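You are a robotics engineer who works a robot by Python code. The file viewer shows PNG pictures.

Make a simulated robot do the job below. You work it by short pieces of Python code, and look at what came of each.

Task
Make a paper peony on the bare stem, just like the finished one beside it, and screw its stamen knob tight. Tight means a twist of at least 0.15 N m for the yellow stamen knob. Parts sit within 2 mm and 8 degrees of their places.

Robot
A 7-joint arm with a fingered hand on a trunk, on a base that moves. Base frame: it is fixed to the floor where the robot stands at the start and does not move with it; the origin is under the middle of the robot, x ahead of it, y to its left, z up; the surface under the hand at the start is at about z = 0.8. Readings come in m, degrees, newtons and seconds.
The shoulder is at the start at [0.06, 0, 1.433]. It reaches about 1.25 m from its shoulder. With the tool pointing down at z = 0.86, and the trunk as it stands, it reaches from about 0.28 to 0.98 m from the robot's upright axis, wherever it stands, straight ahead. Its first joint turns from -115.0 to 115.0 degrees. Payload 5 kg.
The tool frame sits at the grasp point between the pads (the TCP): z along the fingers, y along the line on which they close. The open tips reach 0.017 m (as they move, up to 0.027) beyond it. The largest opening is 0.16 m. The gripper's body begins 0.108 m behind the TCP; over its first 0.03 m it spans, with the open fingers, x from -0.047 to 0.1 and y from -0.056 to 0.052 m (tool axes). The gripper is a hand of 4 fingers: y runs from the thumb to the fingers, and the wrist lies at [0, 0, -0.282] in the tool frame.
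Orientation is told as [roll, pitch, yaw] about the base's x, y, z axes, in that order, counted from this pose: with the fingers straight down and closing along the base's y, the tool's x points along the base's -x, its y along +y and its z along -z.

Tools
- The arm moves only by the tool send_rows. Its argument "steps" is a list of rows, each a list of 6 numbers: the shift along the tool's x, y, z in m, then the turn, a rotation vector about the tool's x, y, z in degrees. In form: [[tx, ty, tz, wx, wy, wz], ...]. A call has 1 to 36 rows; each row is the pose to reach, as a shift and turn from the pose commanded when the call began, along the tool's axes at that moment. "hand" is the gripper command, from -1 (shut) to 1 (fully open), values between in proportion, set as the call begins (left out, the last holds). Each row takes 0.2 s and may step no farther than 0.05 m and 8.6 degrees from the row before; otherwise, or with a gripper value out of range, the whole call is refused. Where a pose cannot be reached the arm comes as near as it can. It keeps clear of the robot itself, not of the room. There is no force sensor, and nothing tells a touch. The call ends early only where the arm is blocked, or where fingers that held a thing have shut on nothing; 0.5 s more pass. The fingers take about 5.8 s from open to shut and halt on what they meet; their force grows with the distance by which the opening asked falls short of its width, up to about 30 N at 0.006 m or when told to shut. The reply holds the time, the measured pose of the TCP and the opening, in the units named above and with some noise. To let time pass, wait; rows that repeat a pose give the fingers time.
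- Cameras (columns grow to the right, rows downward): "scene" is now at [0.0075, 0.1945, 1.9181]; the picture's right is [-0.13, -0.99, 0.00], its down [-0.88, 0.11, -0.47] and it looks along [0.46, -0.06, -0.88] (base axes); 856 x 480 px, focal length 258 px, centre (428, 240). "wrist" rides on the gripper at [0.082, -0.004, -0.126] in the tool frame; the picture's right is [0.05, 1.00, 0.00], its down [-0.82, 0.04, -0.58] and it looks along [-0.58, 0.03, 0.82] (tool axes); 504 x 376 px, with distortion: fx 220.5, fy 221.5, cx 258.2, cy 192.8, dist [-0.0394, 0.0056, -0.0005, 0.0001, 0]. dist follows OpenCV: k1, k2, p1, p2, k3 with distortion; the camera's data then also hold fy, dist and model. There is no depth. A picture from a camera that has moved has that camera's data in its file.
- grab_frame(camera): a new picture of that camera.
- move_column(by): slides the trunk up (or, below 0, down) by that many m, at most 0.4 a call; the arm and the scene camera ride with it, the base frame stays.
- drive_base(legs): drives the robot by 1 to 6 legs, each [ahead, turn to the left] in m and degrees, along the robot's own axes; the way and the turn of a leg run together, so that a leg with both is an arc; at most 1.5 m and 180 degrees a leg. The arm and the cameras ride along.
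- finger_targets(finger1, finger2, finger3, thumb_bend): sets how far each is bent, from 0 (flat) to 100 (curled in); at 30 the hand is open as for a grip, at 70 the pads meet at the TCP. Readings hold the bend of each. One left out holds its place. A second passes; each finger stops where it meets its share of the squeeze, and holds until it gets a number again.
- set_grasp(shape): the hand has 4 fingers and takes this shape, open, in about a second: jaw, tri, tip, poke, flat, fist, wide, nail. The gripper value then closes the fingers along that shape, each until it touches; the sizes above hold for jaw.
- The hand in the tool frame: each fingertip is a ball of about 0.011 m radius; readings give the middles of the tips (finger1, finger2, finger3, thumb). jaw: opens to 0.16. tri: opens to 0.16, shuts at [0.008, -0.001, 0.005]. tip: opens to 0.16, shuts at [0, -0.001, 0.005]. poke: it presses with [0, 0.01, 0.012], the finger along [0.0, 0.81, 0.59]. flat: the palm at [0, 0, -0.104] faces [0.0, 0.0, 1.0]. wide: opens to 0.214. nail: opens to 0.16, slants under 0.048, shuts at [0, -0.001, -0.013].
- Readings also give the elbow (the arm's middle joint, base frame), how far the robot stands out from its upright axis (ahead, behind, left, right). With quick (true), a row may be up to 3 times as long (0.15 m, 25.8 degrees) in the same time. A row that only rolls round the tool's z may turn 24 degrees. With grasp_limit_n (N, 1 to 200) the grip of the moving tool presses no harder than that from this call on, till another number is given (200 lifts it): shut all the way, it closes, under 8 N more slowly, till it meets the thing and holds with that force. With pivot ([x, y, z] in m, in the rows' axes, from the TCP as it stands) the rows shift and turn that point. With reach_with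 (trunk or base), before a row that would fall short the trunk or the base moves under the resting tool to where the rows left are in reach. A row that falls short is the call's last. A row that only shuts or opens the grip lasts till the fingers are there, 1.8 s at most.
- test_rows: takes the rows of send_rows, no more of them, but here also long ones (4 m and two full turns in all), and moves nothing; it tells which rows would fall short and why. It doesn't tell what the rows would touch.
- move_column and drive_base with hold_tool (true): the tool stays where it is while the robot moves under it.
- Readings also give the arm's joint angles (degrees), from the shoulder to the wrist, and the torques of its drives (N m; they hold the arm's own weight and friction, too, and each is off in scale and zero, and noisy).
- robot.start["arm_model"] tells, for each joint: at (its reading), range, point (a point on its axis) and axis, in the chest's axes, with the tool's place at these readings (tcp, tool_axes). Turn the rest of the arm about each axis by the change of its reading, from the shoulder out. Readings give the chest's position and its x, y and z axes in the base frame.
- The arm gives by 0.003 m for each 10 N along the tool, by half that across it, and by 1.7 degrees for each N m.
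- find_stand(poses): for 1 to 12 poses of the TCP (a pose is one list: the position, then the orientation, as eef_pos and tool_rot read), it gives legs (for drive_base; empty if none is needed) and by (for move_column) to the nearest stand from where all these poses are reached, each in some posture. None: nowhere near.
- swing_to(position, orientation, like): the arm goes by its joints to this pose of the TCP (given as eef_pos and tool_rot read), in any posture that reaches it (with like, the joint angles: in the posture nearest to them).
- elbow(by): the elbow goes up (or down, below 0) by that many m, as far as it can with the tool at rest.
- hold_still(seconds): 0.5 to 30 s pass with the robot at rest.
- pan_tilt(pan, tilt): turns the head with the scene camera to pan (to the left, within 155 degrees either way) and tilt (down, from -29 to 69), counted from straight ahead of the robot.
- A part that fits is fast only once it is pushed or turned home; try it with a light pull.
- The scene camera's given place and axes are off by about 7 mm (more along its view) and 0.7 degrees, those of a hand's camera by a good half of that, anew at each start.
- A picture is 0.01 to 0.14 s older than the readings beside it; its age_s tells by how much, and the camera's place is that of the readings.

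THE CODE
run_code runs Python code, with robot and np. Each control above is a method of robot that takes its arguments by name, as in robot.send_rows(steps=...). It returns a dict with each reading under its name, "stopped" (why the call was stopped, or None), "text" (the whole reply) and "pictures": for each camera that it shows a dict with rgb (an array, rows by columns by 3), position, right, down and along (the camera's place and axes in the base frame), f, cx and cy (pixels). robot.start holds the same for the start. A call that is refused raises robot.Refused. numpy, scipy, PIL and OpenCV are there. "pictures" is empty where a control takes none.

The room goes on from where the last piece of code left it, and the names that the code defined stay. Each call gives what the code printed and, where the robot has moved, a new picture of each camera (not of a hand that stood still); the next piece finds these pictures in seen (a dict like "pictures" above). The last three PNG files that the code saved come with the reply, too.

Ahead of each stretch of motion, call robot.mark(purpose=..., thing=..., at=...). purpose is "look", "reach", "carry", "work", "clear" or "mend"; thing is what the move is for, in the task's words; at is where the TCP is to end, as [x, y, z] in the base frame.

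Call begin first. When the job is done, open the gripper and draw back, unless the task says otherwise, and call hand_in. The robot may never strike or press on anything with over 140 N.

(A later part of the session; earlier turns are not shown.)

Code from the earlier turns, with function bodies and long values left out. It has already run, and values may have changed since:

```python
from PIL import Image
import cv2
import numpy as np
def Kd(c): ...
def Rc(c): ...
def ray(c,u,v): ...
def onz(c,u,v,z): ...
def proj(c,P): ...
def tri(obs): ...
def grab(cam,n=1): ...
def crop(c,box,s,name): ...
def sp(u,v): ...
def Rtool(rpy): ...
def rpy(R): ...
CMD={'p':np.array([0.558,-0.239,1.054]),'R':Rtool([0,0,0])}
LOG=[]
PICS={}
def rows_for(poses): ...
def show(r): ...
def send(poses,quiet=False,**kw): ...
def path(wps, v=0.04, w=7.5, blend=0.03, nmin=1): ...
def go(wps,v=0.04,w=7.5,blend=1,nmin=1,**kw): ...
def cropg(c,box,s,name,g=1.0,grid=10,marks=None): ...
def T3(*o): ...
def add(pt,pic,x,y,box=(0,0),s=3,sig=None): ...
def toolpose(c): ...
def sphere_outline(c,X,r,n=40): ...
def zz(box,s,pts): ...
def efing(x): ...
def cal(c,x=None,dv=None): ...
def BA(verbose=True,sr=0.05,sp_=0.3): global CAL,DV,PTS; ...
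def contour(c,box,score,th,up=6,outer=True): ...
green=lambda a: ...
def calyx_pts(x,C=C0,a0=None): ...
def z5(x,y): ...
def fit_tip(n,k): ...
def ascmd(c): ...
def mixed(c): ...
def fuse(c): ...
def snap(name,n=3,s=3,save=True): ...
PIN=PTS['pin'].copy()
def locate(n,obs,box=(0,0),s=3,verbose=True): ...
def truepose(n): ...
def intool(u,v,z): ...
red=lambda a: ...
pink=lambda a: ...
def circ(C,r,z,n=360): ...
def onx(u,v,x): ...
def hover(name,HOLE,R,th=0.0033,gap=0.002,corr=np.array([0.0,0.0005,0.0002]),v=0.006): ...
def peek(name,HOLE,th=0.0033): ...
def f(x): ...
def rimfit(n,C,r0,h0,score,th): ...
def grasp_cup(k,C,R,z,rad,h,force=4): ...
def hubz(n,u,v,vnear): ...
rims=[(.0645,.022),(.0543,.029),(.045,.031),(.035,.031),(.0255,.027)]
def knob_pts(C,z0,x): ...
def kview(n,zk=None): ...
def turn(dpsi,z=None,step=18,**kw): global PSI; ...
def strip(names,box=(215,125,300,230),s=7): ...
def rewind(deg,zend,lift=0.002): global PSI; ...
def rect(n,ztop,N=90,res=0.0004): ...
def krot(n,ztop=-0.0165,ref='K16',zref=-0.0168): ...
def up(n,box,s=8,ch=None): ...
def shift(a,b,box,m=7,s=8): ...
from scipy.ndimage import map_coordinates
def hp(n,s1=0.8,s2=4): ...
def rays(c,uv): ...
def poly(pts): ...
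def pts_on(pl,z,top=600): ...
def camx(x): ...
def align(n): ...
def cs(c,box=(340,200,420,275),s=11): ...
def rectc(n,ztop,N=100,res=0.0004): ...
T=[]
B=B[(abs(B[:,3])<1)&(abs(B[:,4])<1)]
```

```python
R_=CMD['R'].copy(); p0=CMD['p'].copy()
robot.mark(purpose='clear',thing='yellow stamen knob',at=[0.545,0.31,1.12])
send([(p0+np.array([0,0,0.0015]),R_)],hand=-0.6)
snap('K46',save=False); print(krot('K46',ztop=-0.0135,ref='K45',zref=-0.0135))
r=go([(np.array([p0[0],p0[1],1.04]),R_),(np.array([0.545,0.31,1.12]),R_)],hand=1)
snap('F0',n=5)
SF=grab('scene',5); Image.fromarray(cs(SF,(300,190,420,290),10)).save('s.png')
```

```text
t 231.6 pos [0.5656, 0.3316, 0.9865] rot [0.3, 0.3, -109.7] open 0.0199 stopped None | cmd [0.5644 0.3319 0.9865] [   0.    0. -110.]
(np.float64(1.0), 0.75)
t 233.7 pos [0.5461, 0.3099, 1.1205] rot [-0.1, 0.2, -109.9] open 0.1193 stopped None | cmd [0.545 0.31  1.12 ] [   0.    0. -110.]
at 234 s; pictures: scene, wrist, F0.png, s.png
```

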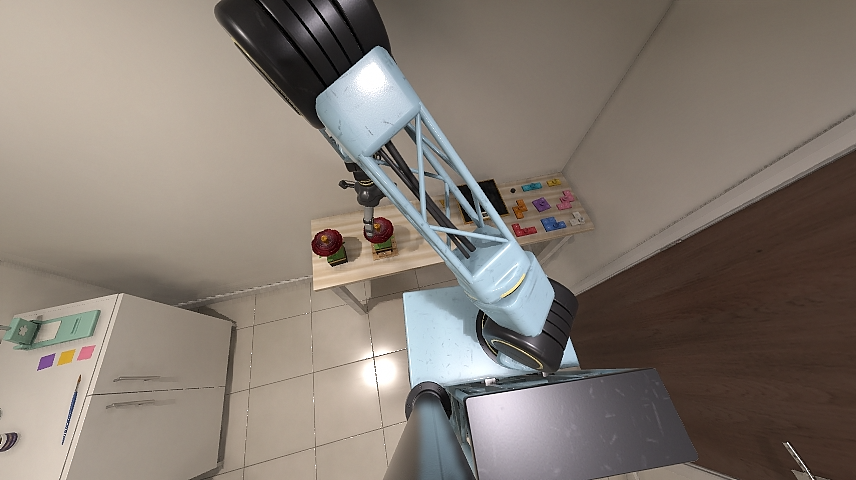

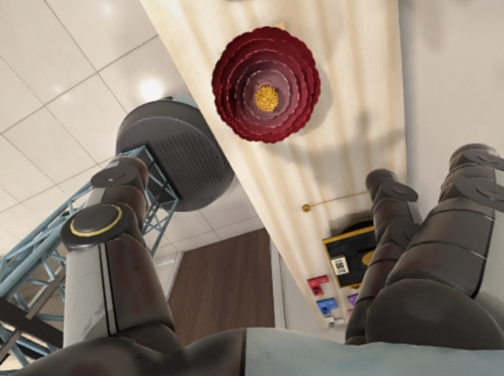

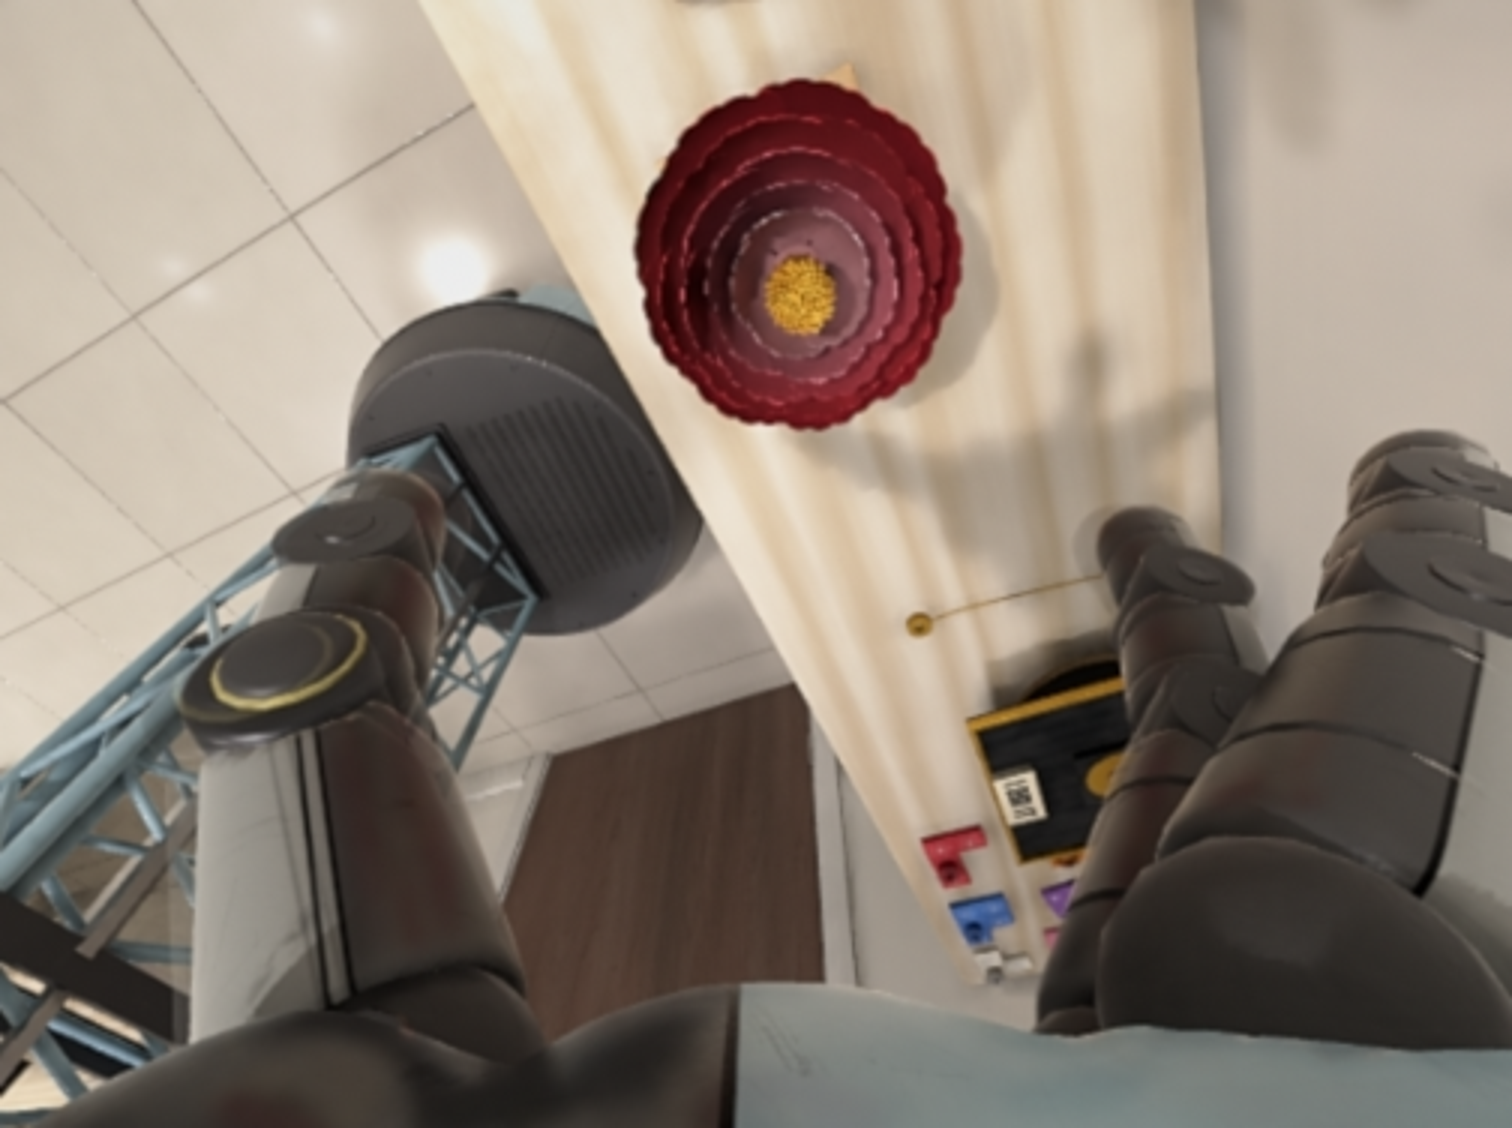

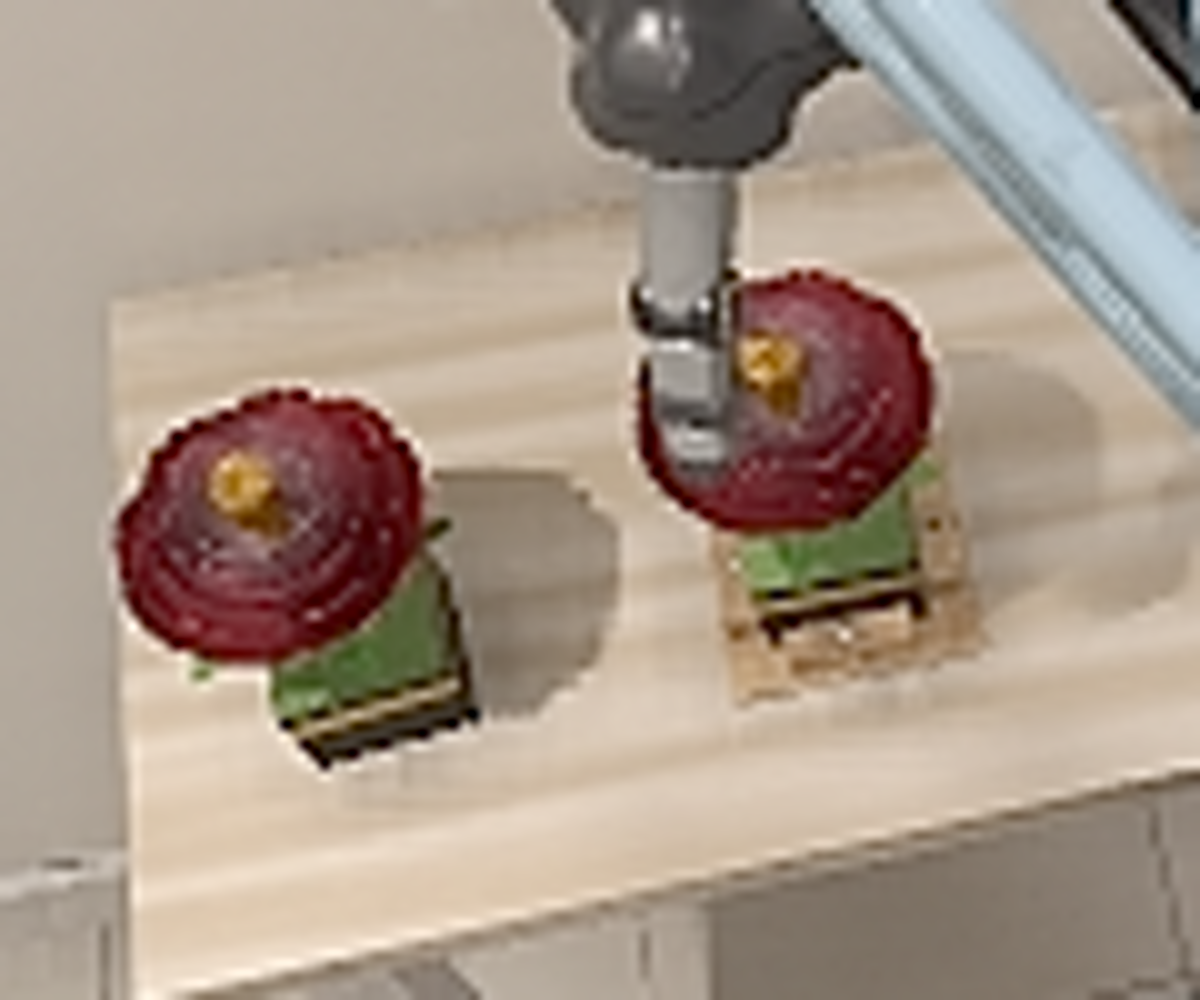

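```python
snap('F1',n=6,save=False)
c=cal('F1'); print(rims)
cups=[(64.5,22),(54.3,29),(45,31),(35,31),(25.5,27)]
a=PICS['F1']['rgb'].astype(float); m=(a[...,1]>1.8*a[...,2])&(a[...,1]>.5*a[...,0])&(a[...,0]>80); m[:70]=0;m[125:]=0;m[:,:245]=0;m[:,290:]=0
v,u=np.nonzero(m); KCn=onz(c,u.mean(),v.mean(),0.996); print('knob centre',KCn, 'PIN',PIN)
mk=np.vstack([proj(c,circ(KCn[:2],r_/1000,0.939+0.004*i+h/1000,48)) for i,(r_,h) in enumerate(cups)])
A=cropg(PICS['F1'],(200,15,335,155),8,'t.jpg',g=.55,marks=mk); Image.fromarray(A).save('a.png')
# knob angle in the world: top-down rectified
def wrect(n,N=90,res=0.0004,blur=1.2):
    cc=cal(n); g_=(np.arange(N)-(N-1)/2)*res; X,Y=np.meshgrid(g_,g_,indexing='ij')
    q=proj(cc,np.c_[PIN[0]-X.ravel(),PIN[1]-Y.ravel(),np.full(N*N,0.998)])
    a=np.log(PICS[n]['rgb'][...,:2].astype(float).sum(2)+10); im=map_coordinates(a,[q[:,1],q[:,0]],order=3).reshape(N,N).astype(np.float32)
    return cv2.GaussianBlur(im,(0,0),blur)-cv2.GaussianBlur(im,(0,0),3)
A_=wrect('K45',blur=1.3);B_=wrect('F1',blur=.4); yy,xx=np.mgrid[:48,:48]; mm=(((xx-23.5)**2+(yy-23.5)**2)<23**2).astype(np.float32); best=[]
for an in np.arange(-180,180,1.):
    T=cv2.warpAffine(A_,cv2.getRotationMatrix2D((44.5,44.5),an,1),(90,90),flags=cv2.INTER_CUBIC)[21:69,21:69]
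    best.append((round(float(cv2.matchTemplate(B_,T,cv2.TM_CCORR_NORMED,mask=mm)[8:-8,8:-8].max()),2),an))
print(sorted(best)[::-1][:8])
SF=grab('scene',6)
Image.fromarray(np.hstack([cs(PICS['S0'],(355,215,410,270),15),cs(SF,(355,215,410,270),15)])).save('s.png')
Image.fromarray(np.vstack([cs(PICS['S0'],(300,160,610,300),5),cs(SF,(300,160,610,300),5)])).save('b.png')
```

```text
[(0.0645, 0.022), (0.0543, 0.029), (0.045, 0.031), (0.035, 0.031), (0.0255, 0.027)]
knob centre [0.5633 0.3333 0.996 ] PIN [0.5644 0.3322 0.97  ]
[(0.52, np.float64(0.0)), (0.52, np.float64(-1.0)), (0.51, np.float64(1.0)), (0.51, np.float64(-2.0)), (0.49, np.float64(2.0)), (0.49, np.float64(-3.0)), (0.47, np.float64(-4.0)), (0.46, np.float64(3.0))]
at 234 s; pictures: a.png, s.png, b.png
```

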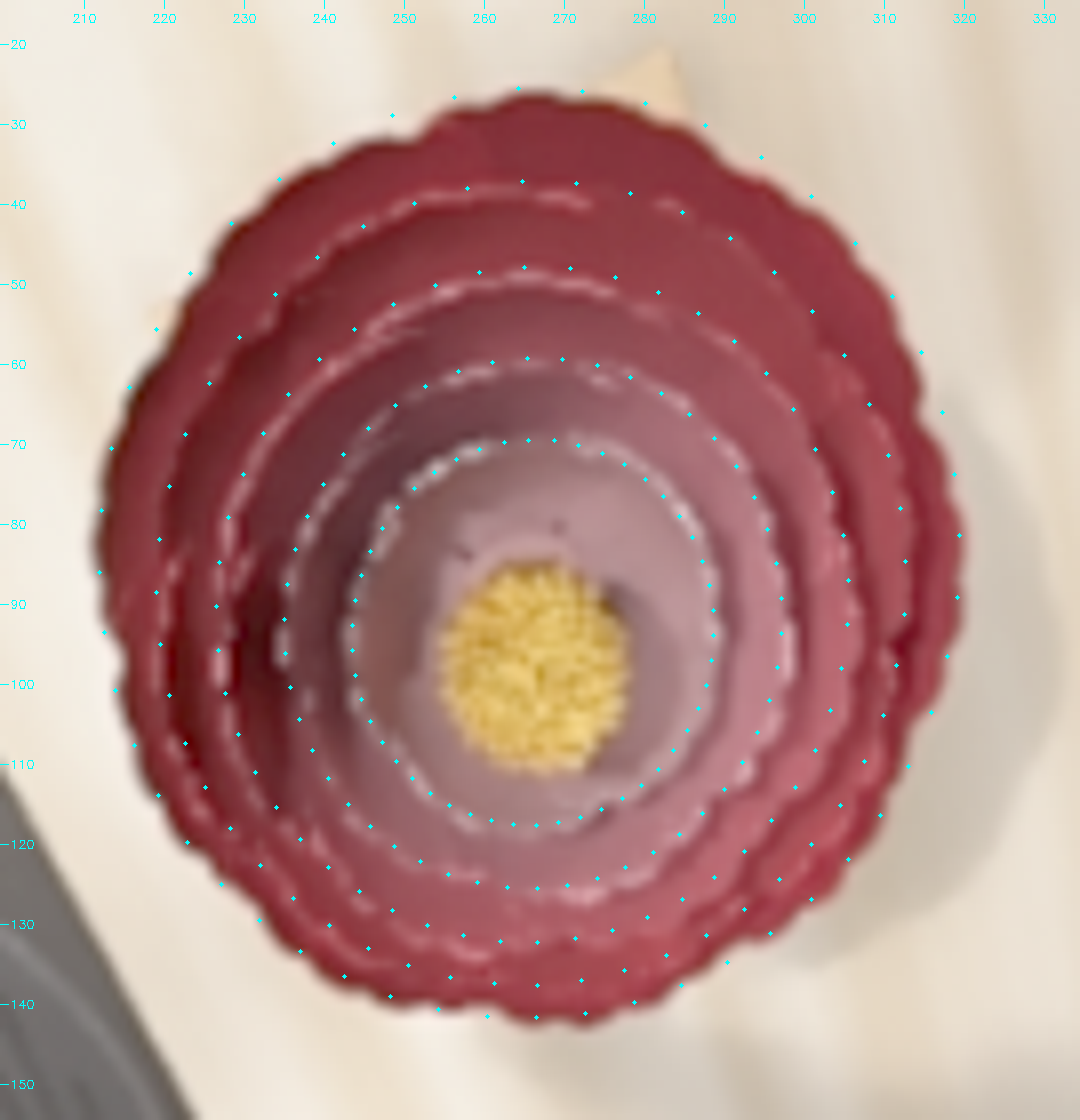

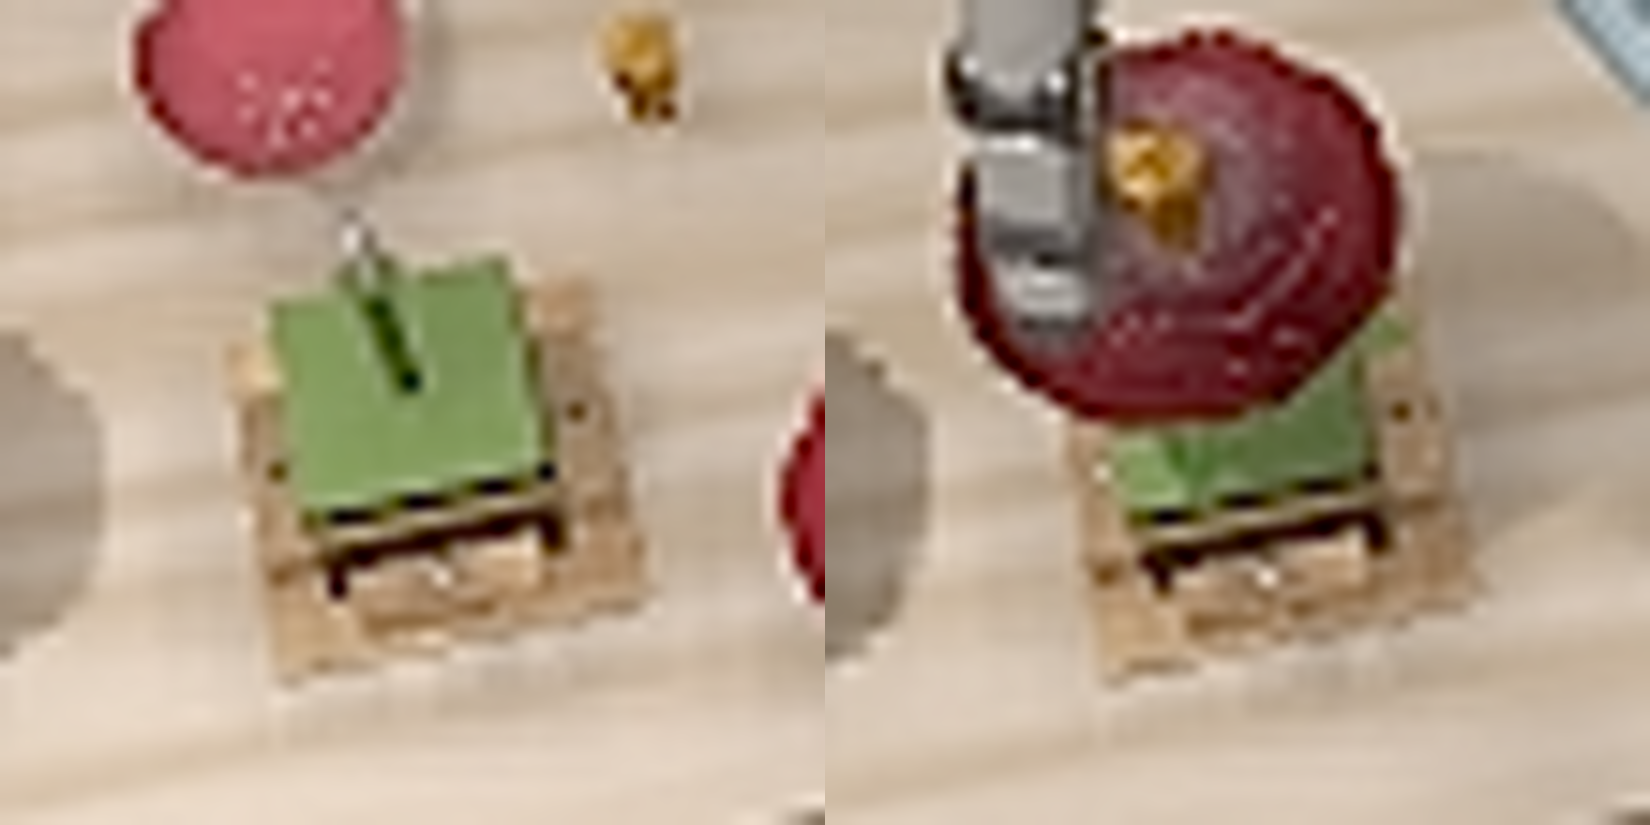

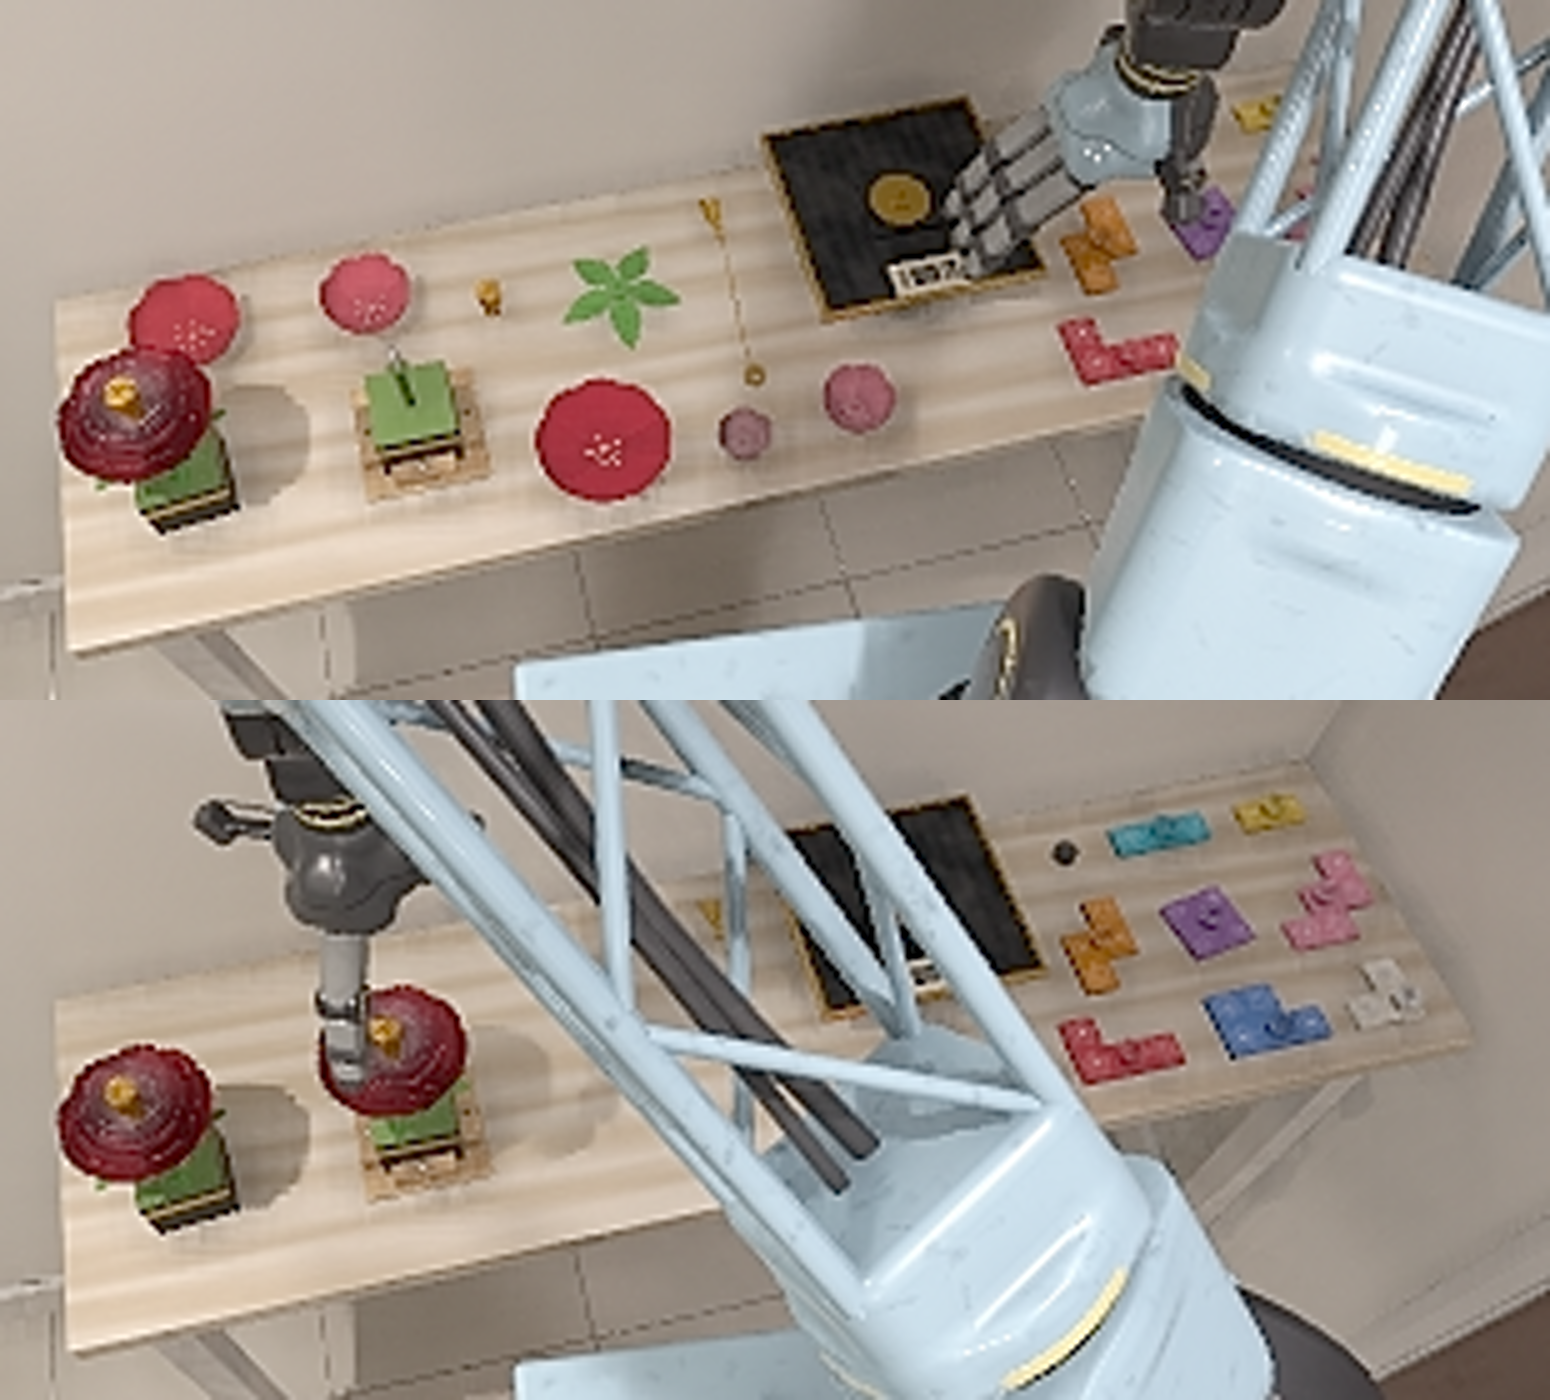

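Request:
hand_in()

```text
Handed in.
```

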